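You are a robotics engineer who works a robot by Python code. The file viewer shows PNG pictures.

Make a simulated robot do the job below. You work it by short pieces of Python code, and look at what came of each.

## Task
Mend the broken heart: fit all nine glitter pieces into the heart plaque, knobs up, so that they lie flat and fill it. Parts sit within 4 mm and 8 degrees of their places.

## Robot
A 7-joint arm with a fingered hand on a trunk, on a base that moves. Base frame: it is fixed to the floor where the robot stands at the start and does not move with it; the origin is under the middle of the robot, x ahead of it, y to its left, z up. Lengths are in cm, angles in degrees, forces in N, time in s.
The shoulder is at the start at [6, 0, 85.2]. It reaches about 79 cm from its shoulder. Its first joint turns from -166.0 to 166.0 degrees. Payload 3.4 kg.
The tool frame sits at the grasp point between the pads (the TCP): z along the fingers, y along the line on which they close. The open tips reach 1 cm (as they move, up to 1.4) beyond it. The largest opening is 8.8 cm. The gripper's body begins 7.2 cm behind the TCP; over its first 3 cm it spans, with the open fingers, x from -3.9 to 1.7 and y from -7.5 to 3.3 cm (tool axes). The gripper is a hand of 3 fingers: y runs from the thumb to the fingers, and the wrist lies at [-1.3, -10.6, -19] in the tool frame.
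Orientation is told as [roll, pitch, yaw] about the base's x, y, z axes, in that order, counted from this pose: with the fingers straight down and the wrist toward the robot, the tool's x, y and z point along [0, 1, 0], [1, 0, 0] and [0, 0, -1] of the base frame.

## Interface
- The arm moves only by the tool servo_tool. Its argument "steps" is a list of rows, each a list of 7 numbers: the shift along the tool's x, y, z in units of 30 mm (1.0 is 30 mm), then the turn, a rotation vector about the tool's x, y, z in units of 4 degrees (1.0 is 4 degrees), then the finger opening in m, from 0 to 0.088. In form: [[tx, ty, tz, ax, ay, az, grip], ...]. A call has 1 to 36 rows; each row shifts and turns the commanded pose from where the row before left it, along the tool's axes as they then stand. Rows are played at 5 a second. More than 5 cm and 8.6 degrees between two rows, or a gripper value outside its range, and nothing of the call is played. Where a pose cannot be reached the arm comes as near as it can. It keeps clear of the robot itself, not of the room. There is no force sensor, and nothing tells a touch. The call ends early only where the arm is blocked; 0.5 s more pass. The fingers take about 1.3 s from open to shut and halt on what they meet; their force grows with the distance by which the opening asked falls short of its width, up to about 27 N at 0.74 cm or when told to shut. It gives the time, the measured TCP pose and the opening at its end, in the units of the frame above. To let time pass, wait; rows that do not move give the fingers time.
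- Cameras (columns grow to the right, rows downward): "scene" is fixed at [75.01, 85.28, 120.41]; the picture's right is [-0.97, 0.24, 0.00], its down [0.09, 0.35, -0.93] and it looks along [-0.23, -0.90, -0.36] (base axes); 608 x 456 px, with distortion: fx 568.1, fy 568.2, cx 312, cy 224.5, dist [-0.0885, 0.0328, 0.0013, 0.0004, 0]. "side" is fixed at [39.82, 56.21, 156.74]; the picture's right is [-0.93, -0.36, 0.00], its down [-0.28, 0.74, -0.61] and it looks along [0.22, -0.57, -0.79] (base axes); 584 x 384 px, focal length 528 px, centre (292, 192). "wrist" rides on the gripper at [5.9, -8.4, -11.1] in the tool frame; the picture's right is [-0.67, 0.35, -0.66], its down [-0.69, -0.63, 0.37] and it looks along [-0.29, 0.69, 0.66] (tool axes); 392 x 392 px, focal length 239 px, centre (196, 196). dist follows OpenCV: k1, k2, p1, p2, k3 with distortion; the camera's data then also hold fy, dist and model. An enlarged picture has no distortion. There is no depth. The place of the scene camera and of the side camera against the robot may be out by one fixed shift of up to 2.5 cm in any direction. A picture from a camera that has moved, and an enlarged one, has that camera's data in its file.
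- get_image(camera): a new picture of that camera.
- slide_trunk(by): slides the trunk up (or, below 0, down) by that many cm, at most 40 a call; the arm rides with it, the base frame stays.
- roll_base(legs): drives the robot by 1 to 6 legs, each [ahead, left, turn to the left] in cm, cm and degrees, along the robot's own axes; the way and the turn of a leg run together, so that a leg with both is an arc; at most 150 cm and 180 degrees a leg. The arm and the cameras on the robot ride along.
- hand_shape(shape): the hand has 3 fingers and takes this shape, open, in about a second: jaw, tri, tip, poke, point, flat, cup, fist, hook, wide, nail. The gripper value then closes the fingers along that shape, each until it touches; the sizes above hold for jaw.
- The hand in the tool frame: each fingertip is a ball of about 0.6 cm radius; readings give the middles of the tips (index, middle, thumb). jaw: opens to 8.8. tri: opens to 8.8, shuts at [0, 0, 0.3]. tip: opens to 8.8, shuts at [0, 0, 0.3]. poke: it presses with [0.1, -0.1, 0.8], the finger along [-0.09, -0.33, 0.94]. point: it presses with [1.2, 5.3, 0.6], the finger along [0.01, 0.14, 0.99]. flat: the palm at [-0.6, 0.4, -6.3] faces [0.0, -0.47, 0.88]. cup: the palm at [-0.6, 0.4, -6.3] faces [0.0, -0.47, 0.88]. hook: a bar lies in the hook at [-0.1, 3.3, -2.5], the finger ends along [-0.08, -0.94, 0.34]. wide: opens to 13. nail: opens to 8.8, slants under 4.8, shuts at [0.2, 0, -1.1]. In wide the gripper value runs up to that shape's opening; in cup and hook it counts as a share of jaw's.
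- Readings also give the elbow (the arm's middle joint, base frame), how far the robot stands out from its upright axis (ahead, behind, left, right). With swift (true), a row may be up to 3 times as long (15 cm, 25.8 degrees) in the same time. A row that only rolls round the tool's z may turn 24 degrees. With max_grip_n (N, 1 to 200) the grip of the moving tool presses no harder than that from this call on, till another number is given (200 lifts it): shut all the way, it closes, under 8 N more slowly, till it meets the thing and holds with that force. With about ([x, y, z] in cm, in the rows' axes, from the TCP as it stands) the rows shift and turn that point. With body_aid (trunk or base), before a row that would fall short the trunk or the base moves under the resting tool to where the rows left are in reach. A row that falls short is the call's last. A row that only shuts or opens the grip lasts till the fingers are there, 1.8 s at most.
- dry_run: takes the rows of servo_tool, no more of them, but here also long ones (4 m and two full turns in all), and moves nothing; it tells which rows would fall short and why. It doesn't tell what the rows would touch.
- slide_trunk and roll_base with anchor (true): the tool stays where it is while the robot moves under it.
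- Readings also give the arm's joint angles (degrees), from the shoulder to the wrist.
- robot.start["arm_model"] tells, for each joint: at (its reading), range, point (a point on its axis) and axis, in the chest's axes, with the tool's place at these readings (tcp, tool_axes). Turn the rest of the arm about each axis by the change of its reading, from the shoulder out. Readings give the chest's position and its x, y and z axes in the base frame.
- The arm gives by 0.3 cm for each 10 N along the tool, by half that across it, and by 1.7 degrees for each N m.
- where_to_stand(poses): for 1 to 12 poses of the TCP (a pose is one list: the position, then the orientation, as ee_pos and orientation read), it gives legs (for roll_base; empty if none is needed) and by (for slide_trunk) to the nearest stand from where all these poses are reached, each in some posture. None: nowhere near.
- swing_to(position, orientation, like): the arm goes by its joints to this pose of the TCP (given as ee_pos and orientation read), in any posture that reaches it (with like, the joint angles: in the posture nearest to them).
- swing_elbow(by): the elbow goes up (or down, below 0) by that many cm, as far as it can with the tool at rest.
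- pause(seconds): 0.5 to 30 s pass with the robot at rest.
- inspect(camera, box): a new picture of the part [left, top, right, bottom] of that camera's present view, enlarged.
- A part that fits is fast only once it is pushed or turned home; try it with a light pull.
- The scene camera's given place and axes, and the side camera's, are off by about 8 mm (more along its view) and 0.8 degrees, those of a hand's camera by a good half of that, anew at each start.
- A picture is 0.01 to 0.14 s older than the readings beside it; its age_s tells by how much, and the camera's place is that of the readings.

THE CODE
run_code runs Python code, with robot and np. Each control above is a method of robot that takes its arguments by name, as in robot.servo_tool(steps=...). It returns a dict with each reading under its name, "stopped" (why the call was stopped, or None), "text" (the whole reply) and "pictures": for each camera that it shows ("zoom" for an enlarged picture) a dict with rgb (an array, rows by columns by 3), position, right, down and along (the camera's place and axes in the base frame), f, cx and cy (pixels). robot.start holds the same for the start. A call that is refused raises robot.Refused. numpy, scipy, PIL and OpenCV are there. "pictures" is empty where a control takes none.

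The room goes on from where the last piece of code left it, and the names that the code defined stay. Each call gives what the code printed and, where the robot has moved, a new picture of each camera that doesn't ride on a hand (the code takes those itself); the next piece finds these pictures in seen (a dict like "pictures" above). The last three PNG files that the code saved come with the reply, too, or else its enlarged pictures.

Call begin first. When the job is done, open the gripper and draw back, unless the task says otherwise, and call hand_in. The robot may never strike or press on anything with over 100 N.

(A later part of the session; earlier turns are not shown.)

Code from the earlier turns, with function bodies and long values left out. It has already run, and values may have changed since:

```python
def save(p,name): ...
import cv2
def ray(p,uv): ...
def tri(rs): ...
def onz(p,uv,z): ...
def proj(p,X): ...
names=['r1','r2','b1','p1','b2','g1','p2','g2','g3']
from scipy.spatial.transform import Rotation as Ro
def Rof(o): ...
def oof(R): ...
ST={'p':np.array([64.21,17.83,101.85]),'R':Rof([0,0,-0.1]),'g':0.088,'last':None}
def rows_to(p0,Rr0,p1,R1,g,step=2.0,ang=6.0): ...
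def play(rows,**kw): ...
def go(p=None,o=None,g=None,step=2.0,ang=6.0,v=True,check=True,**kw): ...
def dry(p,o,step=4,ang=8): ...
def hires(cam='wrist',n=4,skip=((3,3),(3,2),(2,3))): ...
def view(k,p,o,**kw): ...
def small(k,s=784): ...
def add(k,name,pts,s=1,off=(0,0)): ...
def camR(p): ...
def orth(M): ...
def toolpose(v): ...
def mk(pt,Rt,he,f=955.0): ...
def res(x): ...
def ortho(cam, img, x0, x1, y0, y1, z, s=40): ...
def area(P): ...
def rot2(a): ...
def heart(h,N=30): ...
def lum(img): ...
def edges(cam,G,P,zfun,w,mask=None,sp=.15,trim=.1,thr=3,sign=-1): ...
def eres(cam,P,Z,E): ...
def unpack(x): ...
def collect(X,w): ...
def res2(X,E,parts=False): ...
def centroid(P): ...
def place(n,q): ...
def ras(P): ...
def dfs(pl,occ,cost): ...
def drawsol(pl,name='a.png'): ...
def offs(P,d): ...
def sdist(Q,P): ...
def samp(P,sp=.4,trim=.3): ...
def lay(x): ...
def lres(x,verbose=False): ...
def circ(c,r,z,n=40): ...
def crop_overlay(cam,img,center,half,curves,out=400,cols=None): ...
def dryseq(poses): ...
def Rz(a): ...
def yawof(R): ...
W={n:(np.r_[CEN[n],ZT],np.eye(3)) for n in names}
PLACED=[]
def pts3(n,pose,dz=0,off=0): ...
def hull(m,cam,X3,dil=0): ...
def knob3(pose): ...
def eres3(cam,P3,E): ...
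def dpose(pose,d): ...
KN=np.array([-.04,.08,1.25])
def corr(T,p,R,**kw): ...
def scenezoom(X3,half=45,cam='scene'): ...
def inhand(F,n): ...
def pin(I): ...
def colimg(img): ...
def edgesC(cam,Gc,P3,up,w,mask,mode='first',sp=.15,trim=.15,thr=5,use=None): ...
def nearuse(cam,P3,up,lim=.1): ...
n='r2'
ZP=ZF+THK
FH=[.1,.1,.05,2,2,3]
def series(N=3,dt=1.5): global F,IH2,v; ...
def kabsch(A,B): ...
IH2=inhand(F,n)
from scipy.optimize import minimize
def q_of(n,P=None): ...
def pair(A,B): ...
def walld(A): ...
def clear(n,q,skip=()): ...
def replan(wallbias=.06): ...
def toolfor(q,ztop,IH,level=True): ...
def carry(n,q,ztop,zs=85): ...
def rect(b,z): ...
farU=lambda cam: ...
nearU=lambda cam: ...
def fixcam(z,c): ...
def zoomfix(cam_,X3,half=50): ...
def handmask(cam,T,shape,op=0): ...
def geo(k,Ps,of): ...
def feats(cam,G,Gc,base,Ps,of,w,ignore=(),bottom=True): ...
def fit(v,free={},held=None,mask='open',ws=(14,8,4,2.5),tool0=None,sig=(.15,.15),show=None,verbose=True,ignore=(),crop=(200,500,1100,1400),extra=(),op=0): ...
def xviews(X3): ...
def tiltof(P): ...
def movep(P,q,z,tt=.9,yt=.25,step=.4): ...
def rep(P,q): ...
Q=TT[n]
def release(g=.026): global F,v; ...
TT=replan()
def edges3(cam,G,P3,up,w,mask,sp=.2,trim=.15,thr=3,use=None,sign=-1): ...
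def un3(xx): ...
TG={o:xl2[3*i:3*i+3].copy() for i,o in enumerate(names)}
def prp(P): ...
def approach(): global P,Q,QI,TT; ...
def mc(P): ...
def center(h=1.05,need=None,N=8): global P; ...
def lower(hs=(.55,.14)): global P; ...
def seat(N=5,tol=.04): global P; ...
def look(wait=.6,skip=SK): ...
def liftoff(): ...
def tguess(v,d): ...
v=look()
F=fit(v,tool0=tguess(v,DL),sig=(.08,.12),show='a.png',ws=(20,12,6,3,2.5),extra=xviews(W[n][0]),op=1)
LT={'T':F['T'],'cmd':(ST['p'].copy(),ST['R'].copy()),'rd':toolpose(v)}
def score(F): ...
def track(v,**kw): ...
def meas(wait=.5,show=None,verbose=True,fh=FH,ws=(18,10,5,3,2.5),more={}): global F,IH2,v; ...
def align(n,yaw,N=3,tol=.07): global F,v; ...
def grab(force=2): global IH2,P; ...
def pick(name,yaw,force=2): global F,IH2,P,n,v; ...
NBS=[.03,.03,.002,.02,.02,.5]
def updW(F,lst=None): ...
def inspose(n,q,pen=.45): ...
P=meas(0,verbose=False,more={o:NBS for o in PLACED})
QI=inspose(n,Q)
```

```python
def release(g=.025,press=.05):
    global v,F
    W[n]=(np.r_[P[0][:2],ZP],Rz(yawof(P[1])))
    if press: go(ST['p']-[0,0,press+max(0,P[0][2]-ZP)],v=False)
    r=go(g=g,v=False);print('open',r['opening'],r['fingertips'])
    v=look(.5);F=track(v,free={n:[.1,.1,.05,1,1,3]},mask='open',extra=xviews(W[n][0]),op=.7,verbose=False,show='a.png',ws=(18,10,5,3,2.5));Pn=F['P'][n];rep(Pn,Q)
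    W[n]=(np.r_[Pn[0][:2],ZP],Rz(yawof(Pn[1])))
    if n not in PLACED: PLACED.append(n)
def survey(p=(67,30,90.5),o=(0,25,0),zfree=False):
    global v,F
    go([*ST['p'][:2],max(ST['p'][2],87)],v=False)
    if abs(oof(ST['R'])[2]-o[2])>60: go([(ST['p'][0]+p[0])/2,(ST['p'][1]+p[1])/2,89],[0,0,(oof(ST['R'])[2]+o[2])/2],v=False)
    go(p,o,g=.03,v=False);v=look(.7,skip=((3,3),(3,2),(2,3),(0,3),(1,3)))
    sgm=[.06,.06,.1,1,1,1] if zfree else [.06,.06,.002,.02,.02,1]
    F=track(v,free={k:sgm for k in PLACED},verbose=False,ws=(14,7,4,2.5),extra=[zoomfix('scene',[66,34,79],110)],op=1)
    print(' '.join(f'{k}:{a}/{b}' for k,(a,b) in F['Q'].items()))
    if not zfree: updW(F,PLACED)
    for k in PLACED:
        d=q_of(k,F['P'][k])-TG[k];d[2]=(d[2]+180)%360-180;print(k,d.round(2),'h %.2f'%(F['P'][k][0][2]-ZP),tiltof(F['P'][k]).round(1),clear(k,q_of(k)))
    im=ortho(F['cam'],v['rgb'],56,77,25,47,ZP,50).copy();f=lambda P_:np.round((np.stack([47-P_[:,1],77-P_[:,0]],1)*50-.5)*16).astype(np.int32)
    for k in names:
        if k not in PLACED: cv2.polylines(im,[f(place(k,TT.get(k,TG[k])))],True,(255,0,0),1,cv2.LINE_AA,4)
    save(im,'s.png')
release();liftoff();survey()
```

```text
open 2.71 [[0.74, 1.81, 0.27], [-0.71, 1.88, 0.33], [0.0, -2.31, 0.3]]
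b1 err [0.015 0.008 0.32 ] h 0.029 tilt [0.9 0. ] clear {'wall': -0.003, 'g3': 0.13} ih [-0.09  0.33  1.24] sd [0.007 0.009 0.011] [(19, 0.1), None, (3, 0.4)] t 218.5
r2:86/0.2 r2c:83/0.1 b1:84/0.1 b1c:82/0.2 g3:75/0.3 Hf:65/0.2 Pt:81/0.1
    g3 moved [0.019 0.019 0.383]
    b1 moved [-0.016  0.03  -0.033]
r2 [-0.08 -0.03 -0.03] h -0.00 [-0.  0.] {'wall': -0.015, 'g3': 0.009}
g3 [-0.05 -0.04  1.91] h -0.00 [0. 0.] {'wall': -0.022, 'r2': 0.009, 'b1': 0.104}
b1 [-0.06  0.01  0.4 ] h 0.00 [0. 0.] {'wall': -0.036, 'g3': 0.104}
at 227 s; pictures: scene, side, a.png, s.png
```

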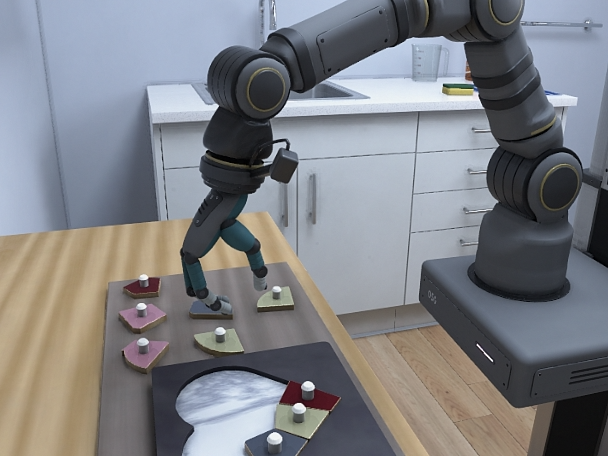

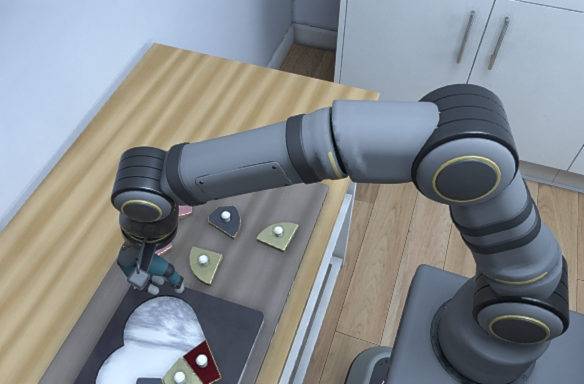

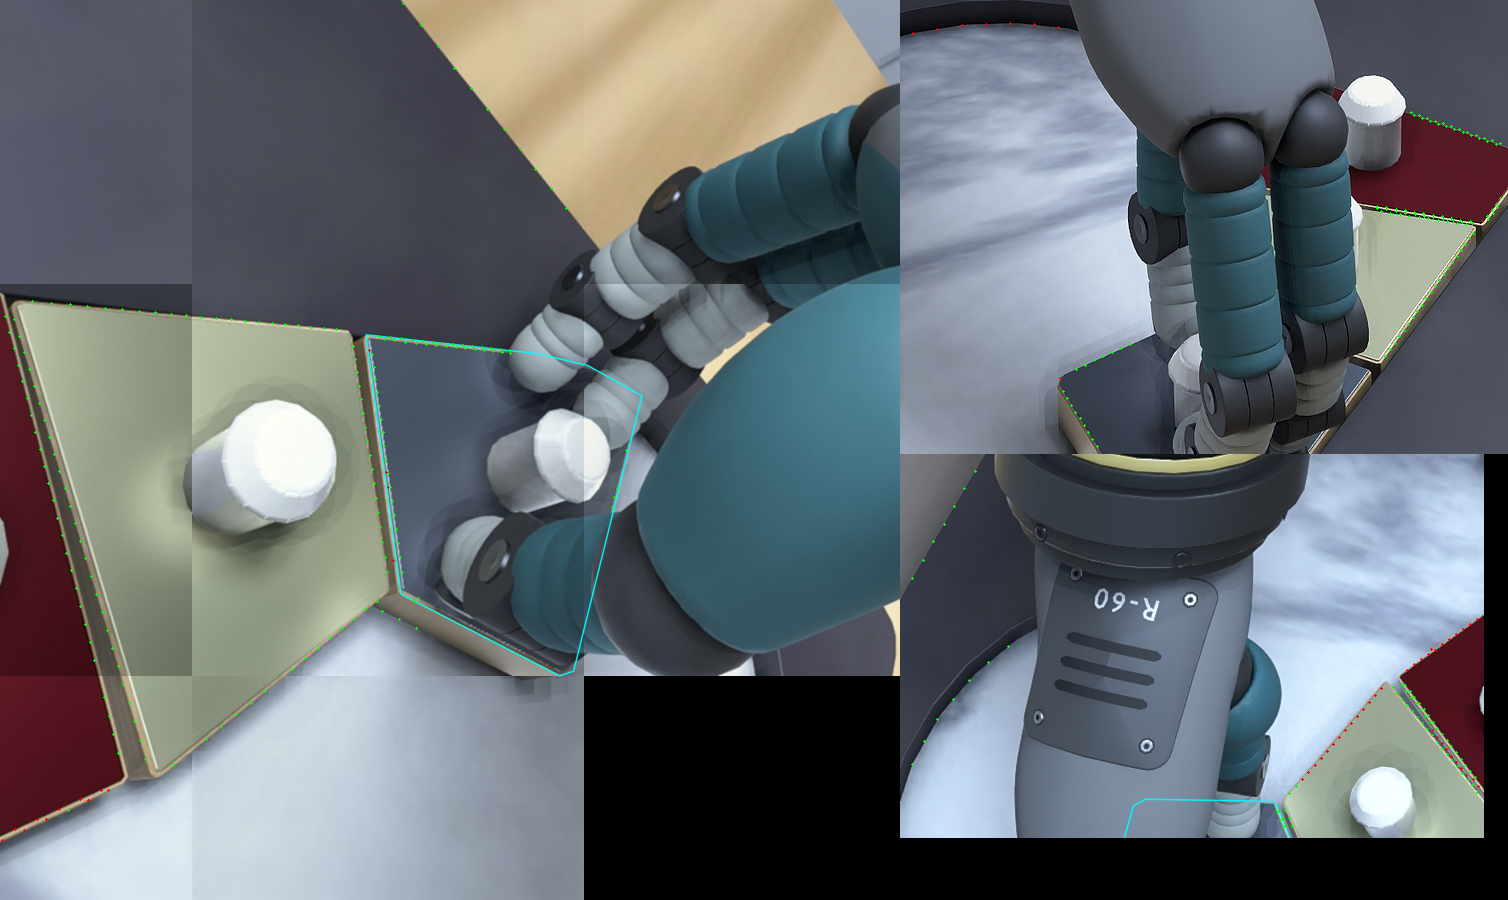

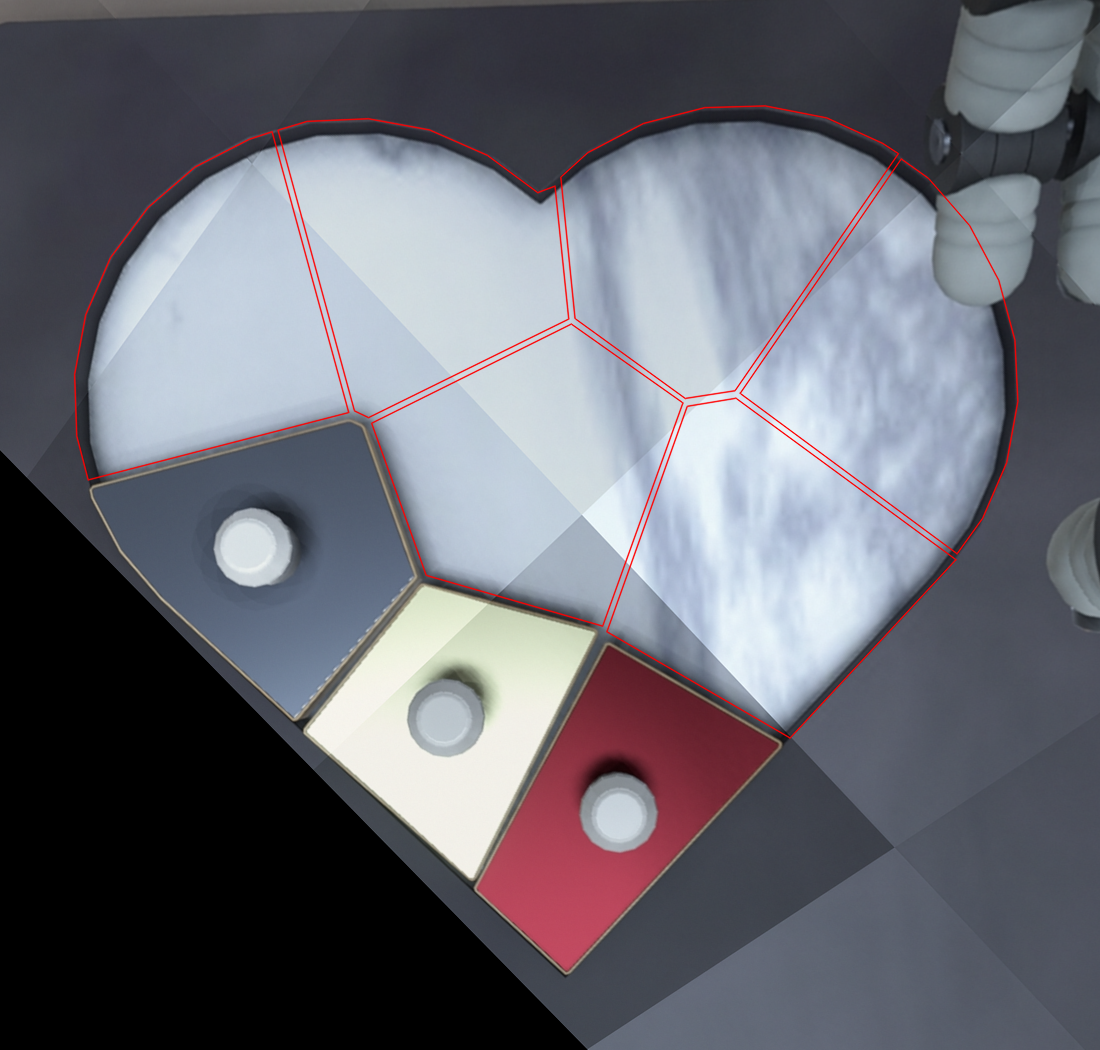

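```python
go([65,22,88],[0,0,0],v=False)
pick('g1',-45)
if abs(IH2[0][1])<.45 and np.linalg.norm(tiltof(P))<4: approach()
```

```text
hover [ 0.013  0.102 -0.003] [-0.007 -0.001  0.     0.    -0.006 -0.015] (57, 0.2)
 knob in tool [0.012 0.061 1.146] [ -0.16   0.2  -45.34] (40, 0.2)
 knob in tool [-0.046  0.023  1.329] [ -0.16   0.18 -45.35] (44, 0.5)
 knob in tool [0.041 0.027 1.213] [ -0.17   0.19 -45.34] (43, 0.4)
shut 0.49 [[0.68, 0.49, 0.34], [-0.71, 0.7, 0.27], [-0.04, -1.37, 0.31]]
  g1 [59.134  9.501 77.962] yaw -0.37 tilt [-0.2  0. ] ih [-0.04 -0.02  1.21] [(51, 0.1), (52, 0.5), None] [[0.68, 0.49, 0.34], [-0.69, 0.84, 0.31], [-0.04, -1.37, 0.31]]
  g1 [59.082  9.553 78.966] yaw 0.36 tilt [1.2 0.7] ih [-0.07 -0.03  1.22] [(51, 0.2), (51, 1.0), None] [[0.68, 0.49, 0.34], [-0.69, 0.84, 0.31], [-0.04, -1.37, 0.31]]
target [ 70.525  42.92  110.57 ] {'wall': 0.047, 'b1': 0.115} insert [ 0.023 -0.131 -0.36 ] {'wall': 0.09, 'b1': 0.104}
cmd [70.516 42.829 82.133] [ 1.2   -0.181 64.487] got [70.46, 42.71, 82.17] [1.1, -0.2, 64.4] open 0.47 q [17.8, 49.9, 52.7, 87.5, -16.9, 31.6, -38.1] t 250.1
 tool [70.513 42.487 82.183] [ 1.2  -0.19 64.52] d [ 0.02 -0.16 -0.04] sd [0.004 0.005 0.009] [-0.4  0.4  0.3 -0.1]
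     b1:65/0.2 b1c:77/0.3 g1:51/0.2 g1b:16/0.1 g3:31/1.5 Hf:7/0.5 Pt:22/0.3
     r2:7/0.6 r2c:17/0.6 b1:7/0.1 b1c:20/1.2 g1:15/0.2 g3:22/0.3 Hf:25/1.0 Hr:5/0.5
     b1c:9/2.2 g1:10/0.3 g1b:3/0.2
   g1 [70.546 42.451 80.975] yaw 109.88 tilt [ 0.1  -0.02] d [ 0.    0.    0.01  0.01  0.11 -0.36  0.  ] sd [0.006 0.006 0.014]
g1 err [-0.002 -0.338 -0.331] h 1.559 tilt [ 0.1 -0. ] clear {'wall': 0.188, 'b1': 0.006} ih [-0.07 -0.02  1.21] sd [0.006 0.006 0.014] [(51, 0.2), (15, 0.2), (10, 0.3)] t 250.6
at 251 s; pictures: scene, side, a.png
```

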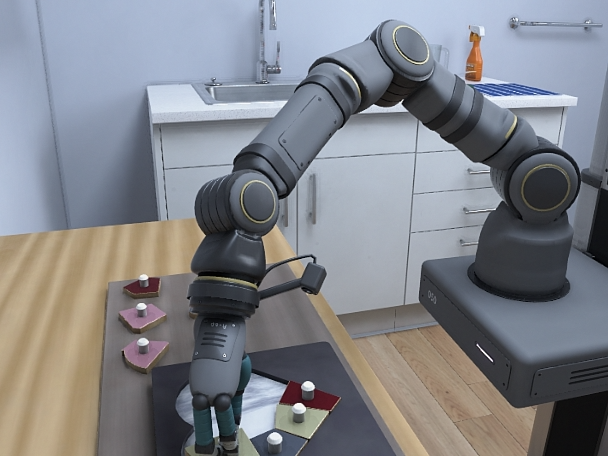

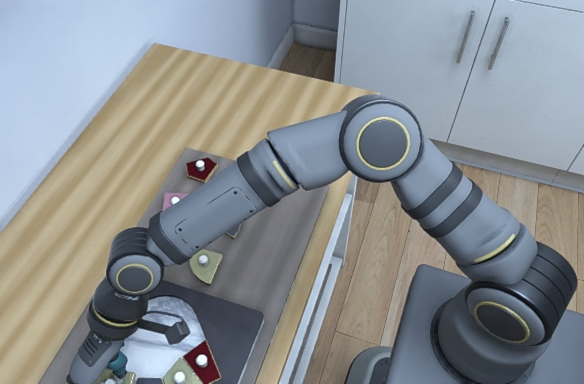

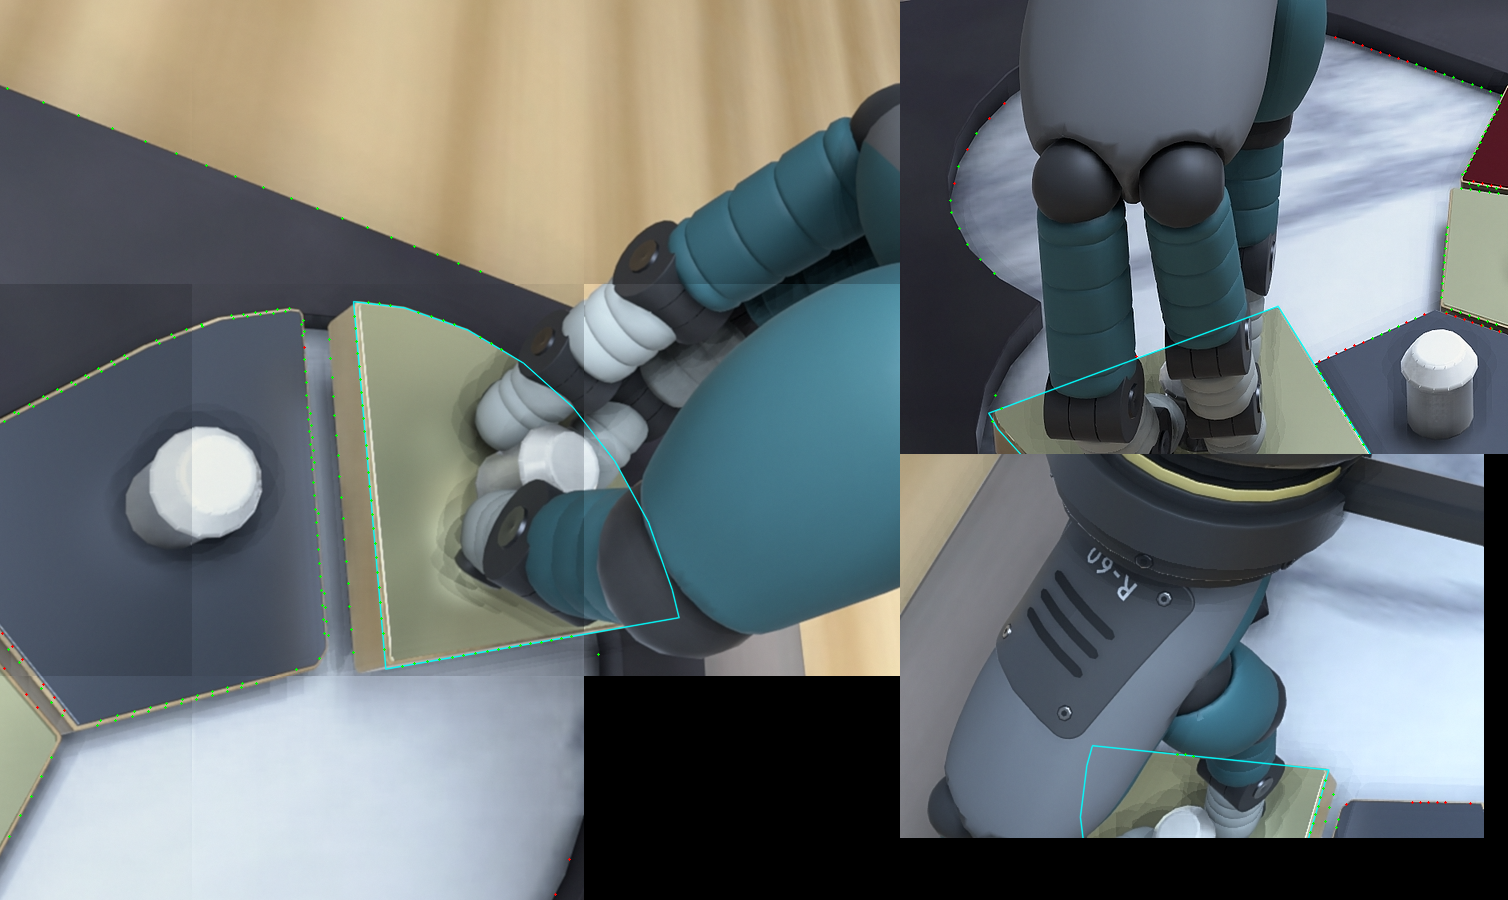

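```python
for pen in (.2,.1,.05):
    QI=inspose(n,Q,pen);print(pen,QI-Q,clear(n,QI))
def slide(stp=.35):
    global P
    while True:
        e=q_of(n,P)-Q;e[2]=(e[2]+180)%360-180;L=np.linalg.norm(e[:2])
        if L<.4: return
        k=max(0,(L-stp))/L;q=Q+(QI-Q)*min(1,L*k/np.linalg.norm((QI-Q)[:2]))
        movep(P,q,ZP+.12,step=.15,tt=1.2);P=meas(verbose=False);e2=rep(P,Q)
        if np.linalg.norm(e2[:2])>L-.1: print('slide stalls');return
if center() and lower(): slide();e=seat()
```

```text
0.2 [ 0.035 -0.167 -0.437] {'wall': 0.09, 'b1': 0.103}
0.1 [ 0.045 -0.198 -0.479] {'wall': 0.09, 'b1': 0.104}
0.05 [ 0.056 -0.235 -0.506] {'wall': 0.089, 'b1': 0.104}
g1 err [ 0.061 -0.078 -0.149] h 0.900 tilt [3.7 0.8] clear {'wall': 0.055, 'b1': 0.139} ih [-0.09 -0.02  1.28] sd [0.007 0.007 0.023] [(48, 0.1), (12, 0.3), (8, 2.2)] t 252.1
g1 err [-0.051  0.052 -0.161] h 0.979 tilt [1.1 0.3] clear {'wall': 0.132, 'b1': 0.061} ih [-0.09 -0.02  1.32] sd [0.007 0.007 0.022] [(48, 0.1), (11, 0.2), (5, 2.1)] t 253.3
g1 err [ 0.026  0.036 -0.173] h 0.625 tilt [0.4 0.2] clear {'wall': 0.061, 'b1': 0.132} ih [-0.09 -0.01  1.29] sd [0.008 0.007 0.04 ] [(49, 0.1), (10, 0.2), (4, 1.3)] t 254.7
g1 err [0.054 0.005 0.059] h 0.201 tilt [-2.2 -0.9] clear {'wall': 0.033, 'b1': 0.16} ih [-0.06 -0.02  1.23] sd [0.01  0.007 0.026] [(51, 0.3), (8, 0.2), (4, 0.1)] t 256.2
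g1 err [-0.039  0.026  0.722] h 0.102 tilt [-0.1  0.7] clear {'wall': 0.039, 'b1': 0.045} ih [-0.06  0.    1.2 ] sd [0.012 0.008 0.023] [(50, 0.6), (9, 0.5), None] t 257.4
g1 err [-0.031  0.061  0.219] h 0.056 tilt [-0.5  1. ] clear {'wall': -0.004, 'b1': 0.089} ih [-0.07  0.    1.17] sd [0.011 0.008 0.025] [(50, 0.7), (8, 0.2), None] t 258.6
g1 err [ 0.037  0.004 -0.435] h 0.036 tilt [-0.7  1. ] clear {'wall': 0.026, 'b1': 0.148} ih [-0.06  0.01  1.15] sd [0.011 0.008 0.026] [(50, 0.6), (8, 0.2), None] t 259.6
at 260 s; pictures: scene, side, a.png
```

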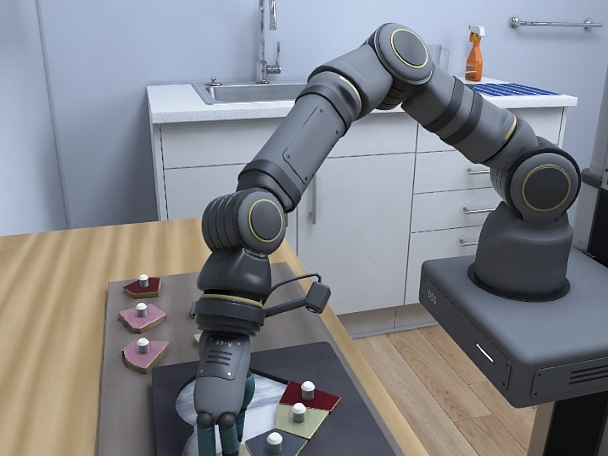

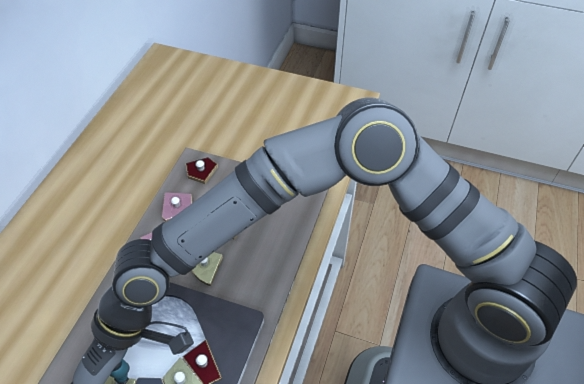

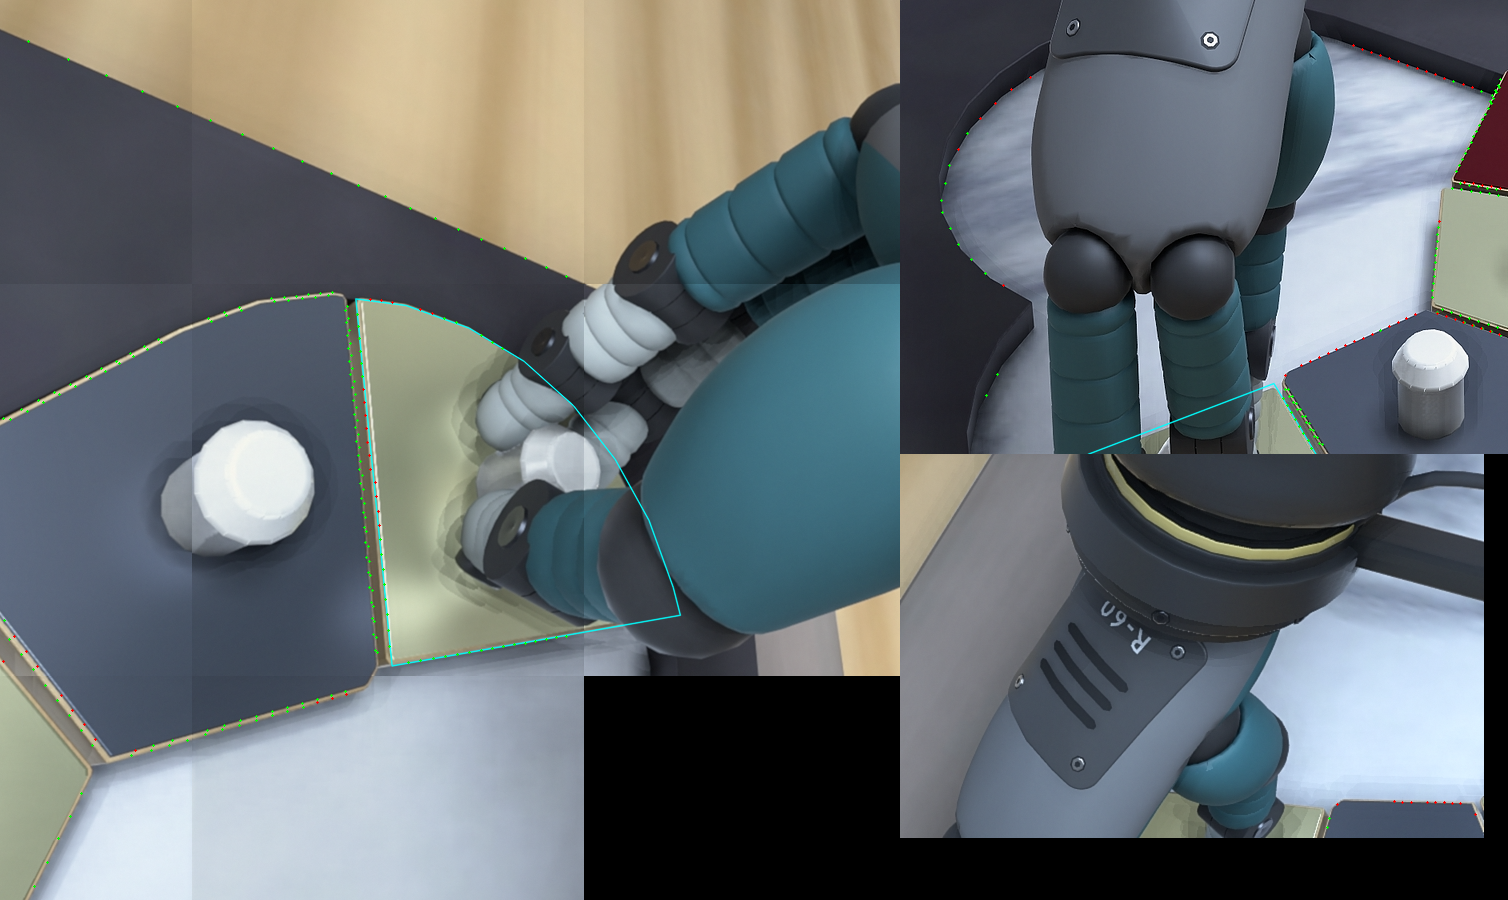

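```python
release();liftoff();survey()
```

```text
open 2.84 [[0.75, 2.06, 0.34], [-0.65, 1.65, 0.29], [0.0, -2.27, 0.37]]
g1 err [ 0.018  0.052 -0.601] h -0.009 tilt [-0.2  1.5] clear {'wall': -0.015, 'b1': 0.135} ih [-0.06  0.01  1.15] sd [0.011 0.01  0.019] [(39, 0.4), (7, 0.1), (4, 2.3)] t 262.5
r2:86/0.1 r2c:83/0.1 b1:84/0.2 b1c:82/0.2 g1:75/0.1 g3:75/0.3 Hf:51/0.2 Pt:80/0.1
    g1 moved [-0.003 -0.053 -0.13 ]
r2 [-0.08 -0.02 -0.03] h -0.00 [-0.  0.] {'wall': -0.014, 'g3': 0.007}
g3 [-0.05 -0.04  1.93] h -0.00 [0. 0.] {'wall': -0.025, 'r2': 0.007, 'b1': 0.104}
b1 [-0.06  0.01  0.39] h 0.00 [0. 0.] {'wall': -0.038, 'g3': 0.104, 'g1': 0.115}
g1 [-0.03 -0.   -0.16] h -0.00 [0. 0.] {'wall': 0.033, 'b1': 0.115}
at 270 s; pictures: scene, side, a.png, s.png
```

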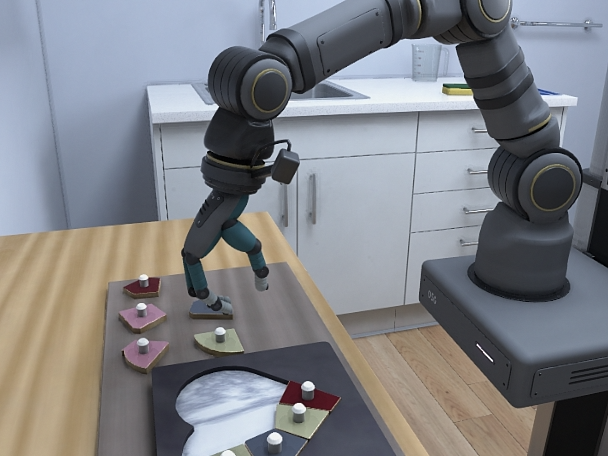

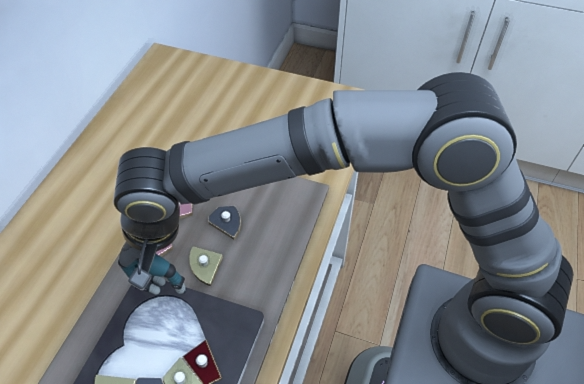

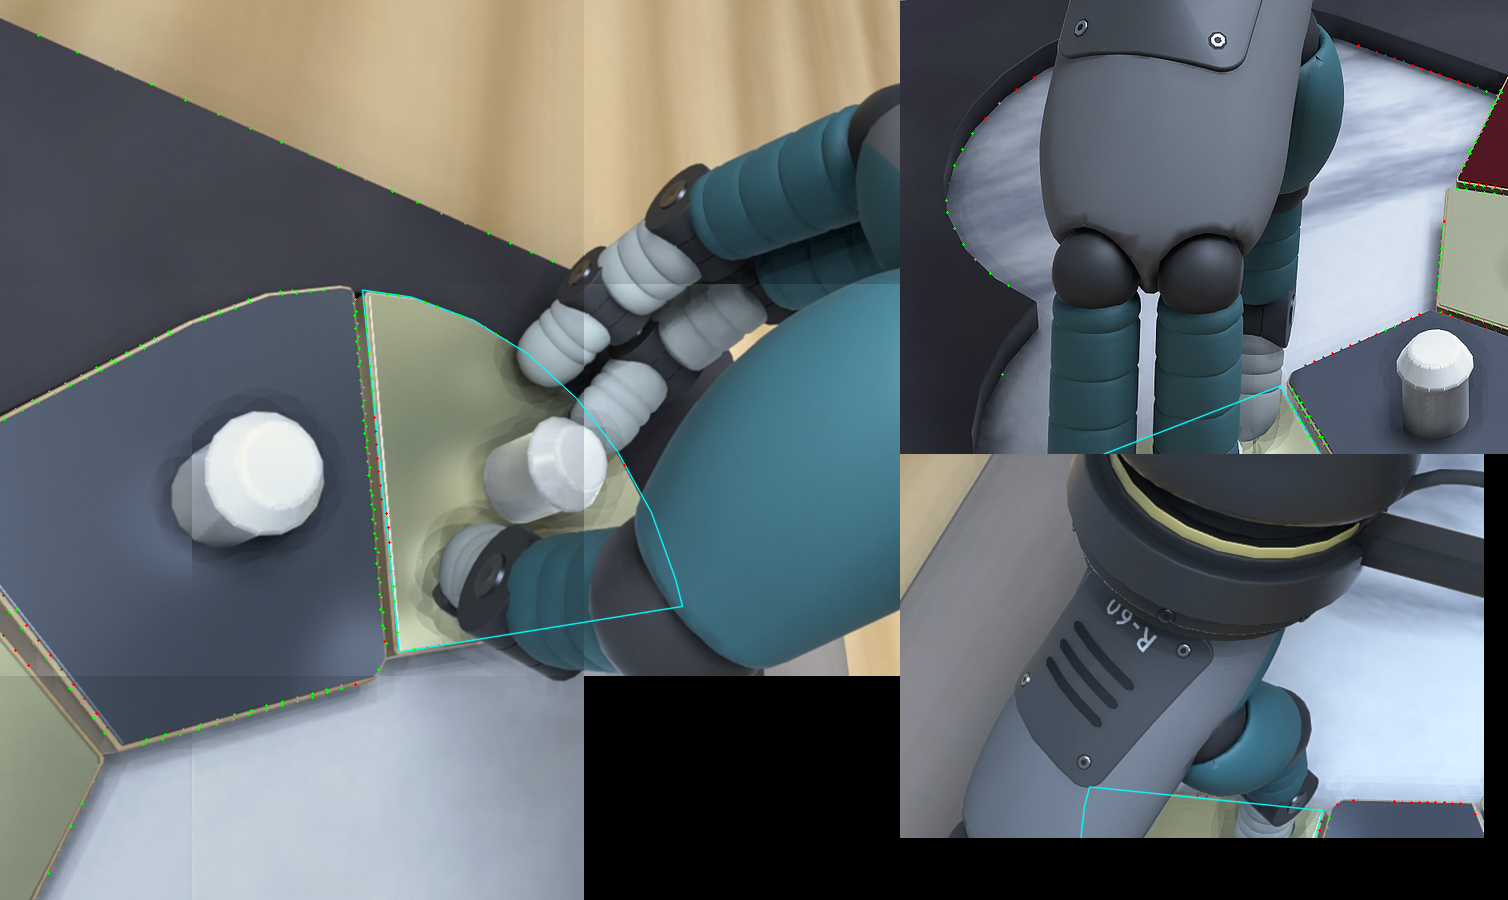

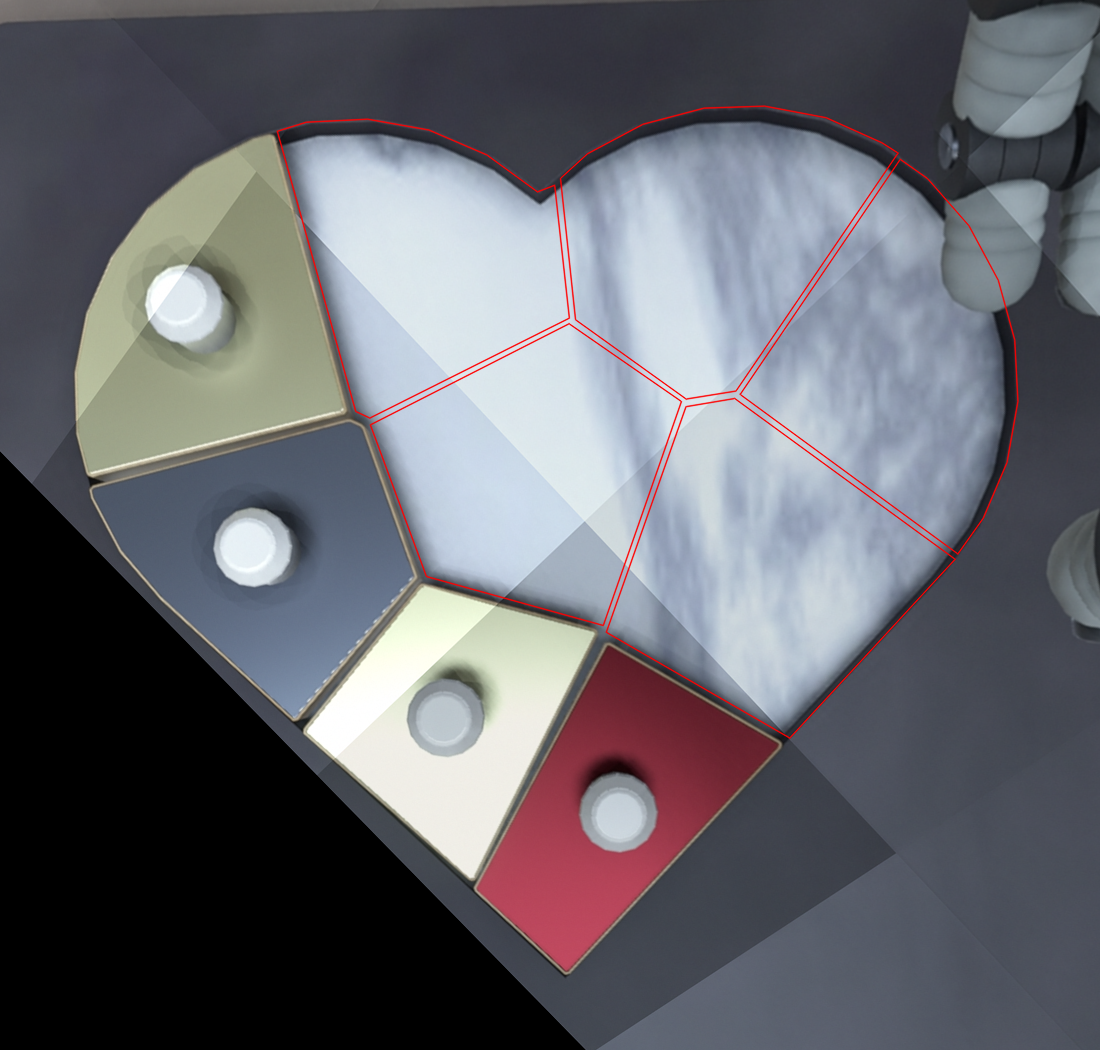

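```python
FS=[.05,.05,.025,.6,.6,2]
def meas(wait=.5,show=None,verbose=True,fh=None,ws=(18,10,5,3,2.5),more={}):
    global v,F,IH2
    v=look(wait);T=toolpose(v)
    F=track(v,free={n:FS if fh is None else fh,**more},held=(n,IH2),mask='shut',verbose=verbose,ws=ws,show=show,extra=xviews(T[0]+T[1]@IH2[0]));IH2=inhand(F,n);return F['P'][n]
def grab(force=2):
    global IH2,P
    e=F['T'][1].T@(W[n][0]-F['T'][0]);assert np.abs(e-KN).max()<.2
    IH2=inhand(F,n)
    r=go(g=0.0,max_grip_n=force,v=False);print('shut',r['opening'],r['fingertips'])
    P=meas(.5,verbose=False,fh=[.15,.15,.03,1.5,1.5,4],ws=(24,14,7,3,2.5));prp(P)
    go(ST['p']+[0,0,1.0],step=.3,v=False)
    P=meas(1.0,verbose=False,show='a.png',ws=(24,14,7,3,2.5),fh=FH);prp(P)
def approach(pen=.45):
    global TT,Q,QI,P
    TT=replan(.09);Q=TT[n];QI=inspose(n,Q,pen);print('target',(Q-TG[n]).round(2),clear(n,Q),'insert',(QI-Q).round(3),clear(n,QI))
    carry(n,QI,ZP+1.5)
    P=meas(ws=(24,14,7,3,2.5),show='a.png',fh=[.1,.1,.04,1.2,1.2,4]);rep(P,QI)
go([72,22,88],[0,0,10],v=False)
pick('p2',15)
if abs(IH2[0][1])<.45 and np.linalg.norm(tiltof(P))<4: approach(.25)
```

```text
hover [-0.074 -0.001 -0.02 ] [ 0.001  0.003  0.    -0.001 -0.002 -0.001] (57, 0.1)
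 knob in tool [-0.087  0.108  1.25 ] [-0.33  0.22 15.19] (40, 0.1)
shut 0.74 [[0.67, 0.43, 0.48], [-0.63, 0.75, 0.31], [0.02, -1.51, 0.29]]
  p2 [78.183 19.502 77.99 ] yaw -1.99 tilt [-0. -0.] ih [-0.01 -0.08  1.25] [(48, 0.1), (47, 0.2), (36, 0.2)] [[0.85, 0.58, 0.33], [-0.7, 0.66, 0.4], [0.04, -1.41, 0.23]]
  p2 [78.167 19.48  78.951] yaw -5.63 tilt [-0.5  1.3] ih [-0.06 -0.11  1.26] [(47, 0.1), (47, 0.1), (36, 0.1)] [[0.85, 0.58, 0.33], [-0.81, 0.63, 0.38], [0.04, -1.41, 0.23]]
target [-0.   -0.01  0.12] {'wall': 0.023, 'b1': 0.142, 'g1': 0.107} insert [-0.13  -0.099  0.185] {'wall': 0.085, 'b1': 0.099, 'g1': 0.159}
cmd [71.936 38.445 82.177] [  1.039   0.337 -24.01 ] got [71.91, 38.4, 82.33] [0.8, 0.0, -23.9] open 0.54 q [-41.3, 34.5, -12.3, 92.3, -38.8, 37.8, 84.3] t 286.7
 tool [71.789 38.282 82.248] [  0.88   0.07 -23.78] d [ 0.03 -0.17  0.09] sd [0.004 0.006 0.008] [-0.7  0.1 -0.  -0. ]
     b1:44/0.5 b1c:56/0.8 g1:62/0.6 p2:29/0.2 p2b:18/0.1 g3:19/0.1 Pt:22/0.5
     b1:9/0.8 b1c:23/0.8 g1:20/0.3 p2:32/0.3 p2b:18/0.1 Hf:12/1.1
     Pt:8/0.1
   p2 [71.675 38.34  80.981] yaw -44.66 tilt [ 0.86 -2.24] d [ 0.    0.05 -0.01  2.49  1.05 -0.06 -0.  ] sd [0.009 0.01  0.02 ]
p2 err [-0.138 -0.119  0.187] h 1.565 tilt [ 0.9 -2.2] clear {'wall': 0.123, 'b1': 0.07, 'g1': 0.229} ih [-0.01 -0.13  1.27] sd [0.009 0.01  0.02 ] [(29, 0.2), (32, 0.3), None] t 287.2
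at 287 s; pictures: scene, side, a.png
```

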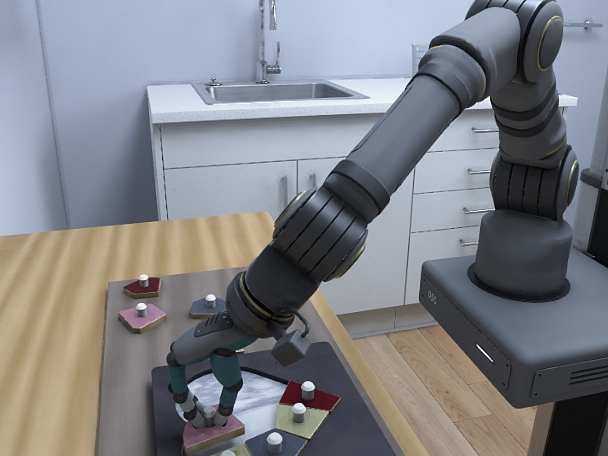

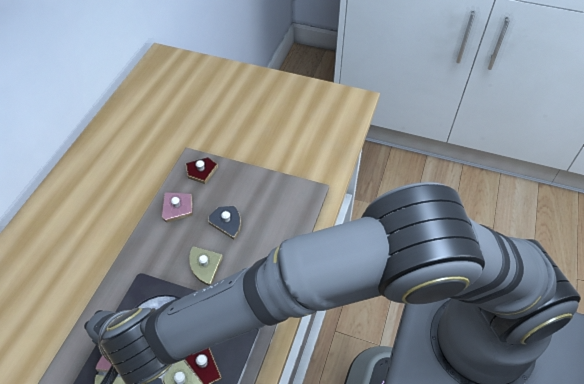

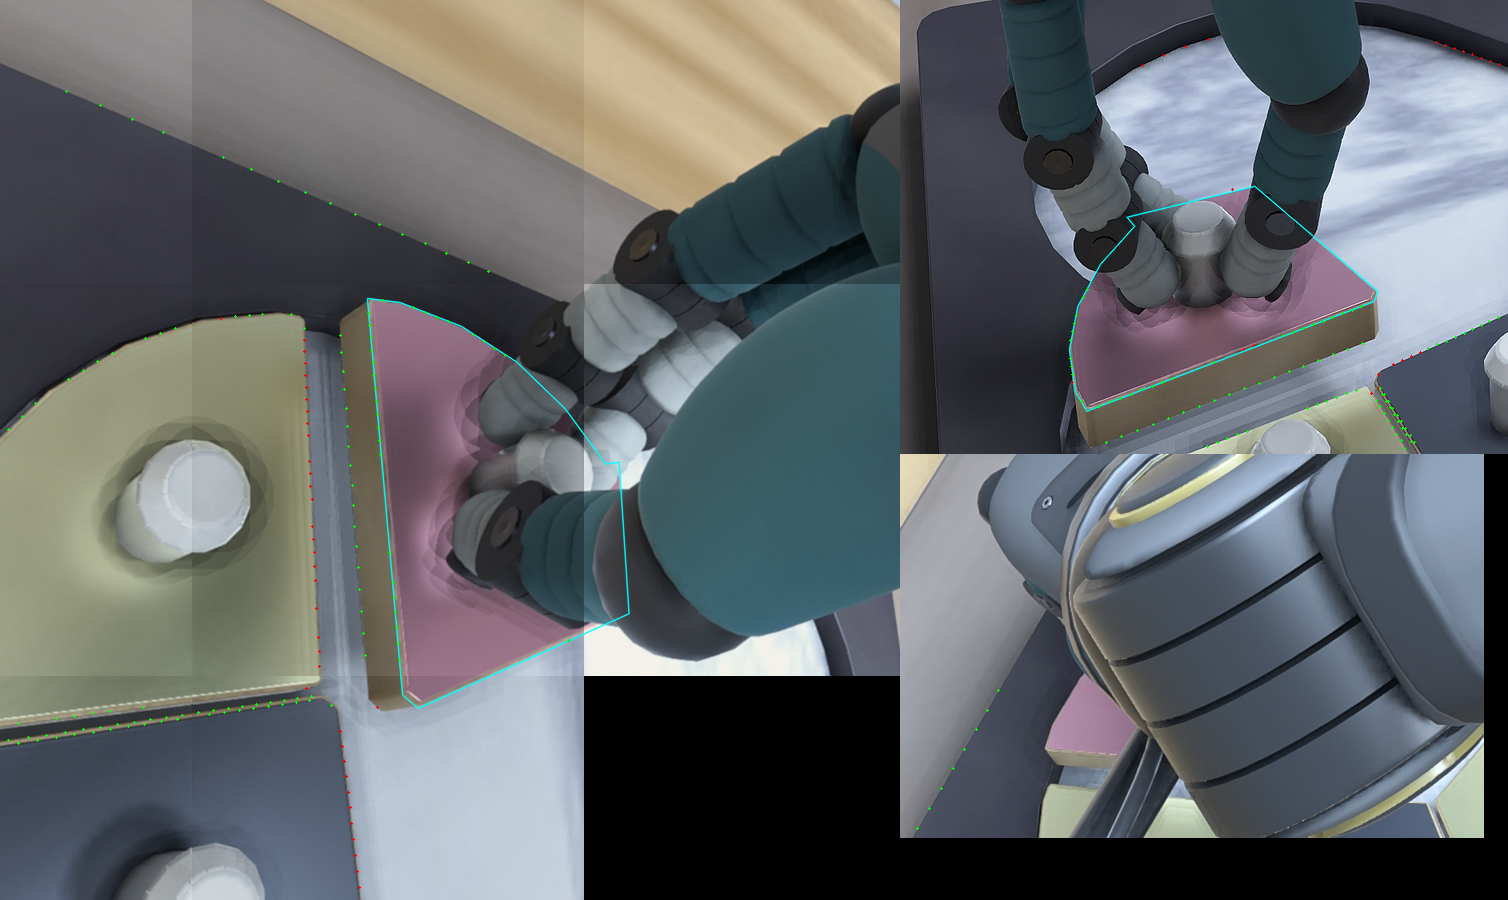

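```python
def lower(hs=(.85,.65,.45,.14)):
    global P
    for h in hs:
        q=q_of(n,P);q[:2]+=(QI[:2]-q[:2])*.7
        movep(P,q,ZP+h,tt=9,yt=9,step=.2);P=meas(.5,verbose=False,show='a.png');rep(P,QI)
        if P[0][2]-ZP>h+.2 or np.linalg.norm(tiltof(P))>2.5: print('CAUGHT');return False
    return True
if center(1.1) and lower(): slide();e=seat()
```

```text
p2 err [-0.012  0.006 -0.008] h 1.073 tilt [ 0.3 -0.6] clear {'wall': 0.098, 'b1': 0.085, 'g1': 0.151} ih [-0.01 -0.12  1.27] sd [0.009 0.01  0.016] [(32, 0.1), (37, 0.2), None] t 288.4
p2 err [-0.003 -0.067  0.931] h 0.856 tilt [ 1.1 -0.9] clear {'wall': 0.032, 'b1': 0.154, 'g1': 0.173} ih [-0.03 -0.12  1.27] sd [0.01  0.01  0.016] [(28, 0.2), (38, 0.2), None] t 289.6
p2 err [ 0.083 -0.018  1.557] h 0.552 tilt [ 1.9 -1.3] clear {'wall': -0.021, 'b1': 0.201, 'g1': 0.114} ih [-0.03 -0.1   1.26] sd [0.011 0.014 0.018] [(35, 0.3), (35, 0.5), None] t 290.8
p2 err [0.041 0.043 1.524] h 0.452 tilt [ 2.  -1.4] clear {'wall': 0.048, 'b1': 0.13, 'g1': 0.047} ih [-0.02 -0.1   1.26] sd [0.01  0.014 0.018] [(35, 0.4), (33, 0.4), None] t 291.7
p2 err [-0.045  0.031  1.582] h 0.188 tilt [ 2.1 -1.3] clear {'wall': 0.112, 'b1': 0.072, 'g1': 0.033} ih [-0.02 -0.1   1.26] sd [0.011 0.014 0.018] [(34, 0.4), (30, 0.4), None] t 293.0
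p2 err [-0.02  -0.025 -1.2  ] h 0.058 tilt [-0.5  0.6] clear {'wall': 0.008, 'b1': 0.131, 'g1': 0.108} ih [-0.02 -0.13  1.26] sd [0.011 0.014 0.018] [(36, 0.1), (24, 0.2), None] t 294.4
p2 err [ 0.019 -0.062 -0.621] h 0.008 tilt [-0.1  0.5] clear {'wall': -0.016, 'b1': 0.184, 'g1': 0.181} ih [-0.03 -0.14  1.26] sd [0.011 0.014 0.018] [(34, 0.1), (22, 0.1), None] t 295.4
p2 err [-0.003  0.021 -1.168] h 0.065 tilt [0.4 0.6] clear {'wall': -0.015, 'b1': 0.127, 'g1': 0.07} ih [-0.03 -0.14  1.27] sd [0.011 0.014 0.018] [(36, 0.2), (22, 0.1), None] t 296.5
p2 err [0.047 0.004 0.168] h -0.032 tilt [0.2 0.1] clear {'wall': -0.028, 'b1': 0.183, 'g1': 0.106} ih [-0.03 -0.09  1.24] sd [0.011 0.017 0.019] [(37, 0.8), (20, 0.9), None] t 297.5
p2 err [-0.023  0.052  0.047] h 0.003 tilt [ 0.4 -0.1] clear {'wall': 0.026, 'b1': 0.1, 'g1': 0.049} ih [-0.02 -0.13  1.25] sd [0.014 0.015 0.019] [(37, 0.1), (20, 0.3), None] t 298.5
p2 err [-0.029  0.055  0.015] h 0.005 tilt [ 0.5 -0.2] clear {'wall': 0.031, 'b1': 0.093, 'g1': 0.045} ih [-0.02 -0.14  1.24] sd [0.013 0.015 0.019] [(37, 0.1), (20, 0.2), None] t 299.3
at 299 s; pictures: scene, side, a.png
```

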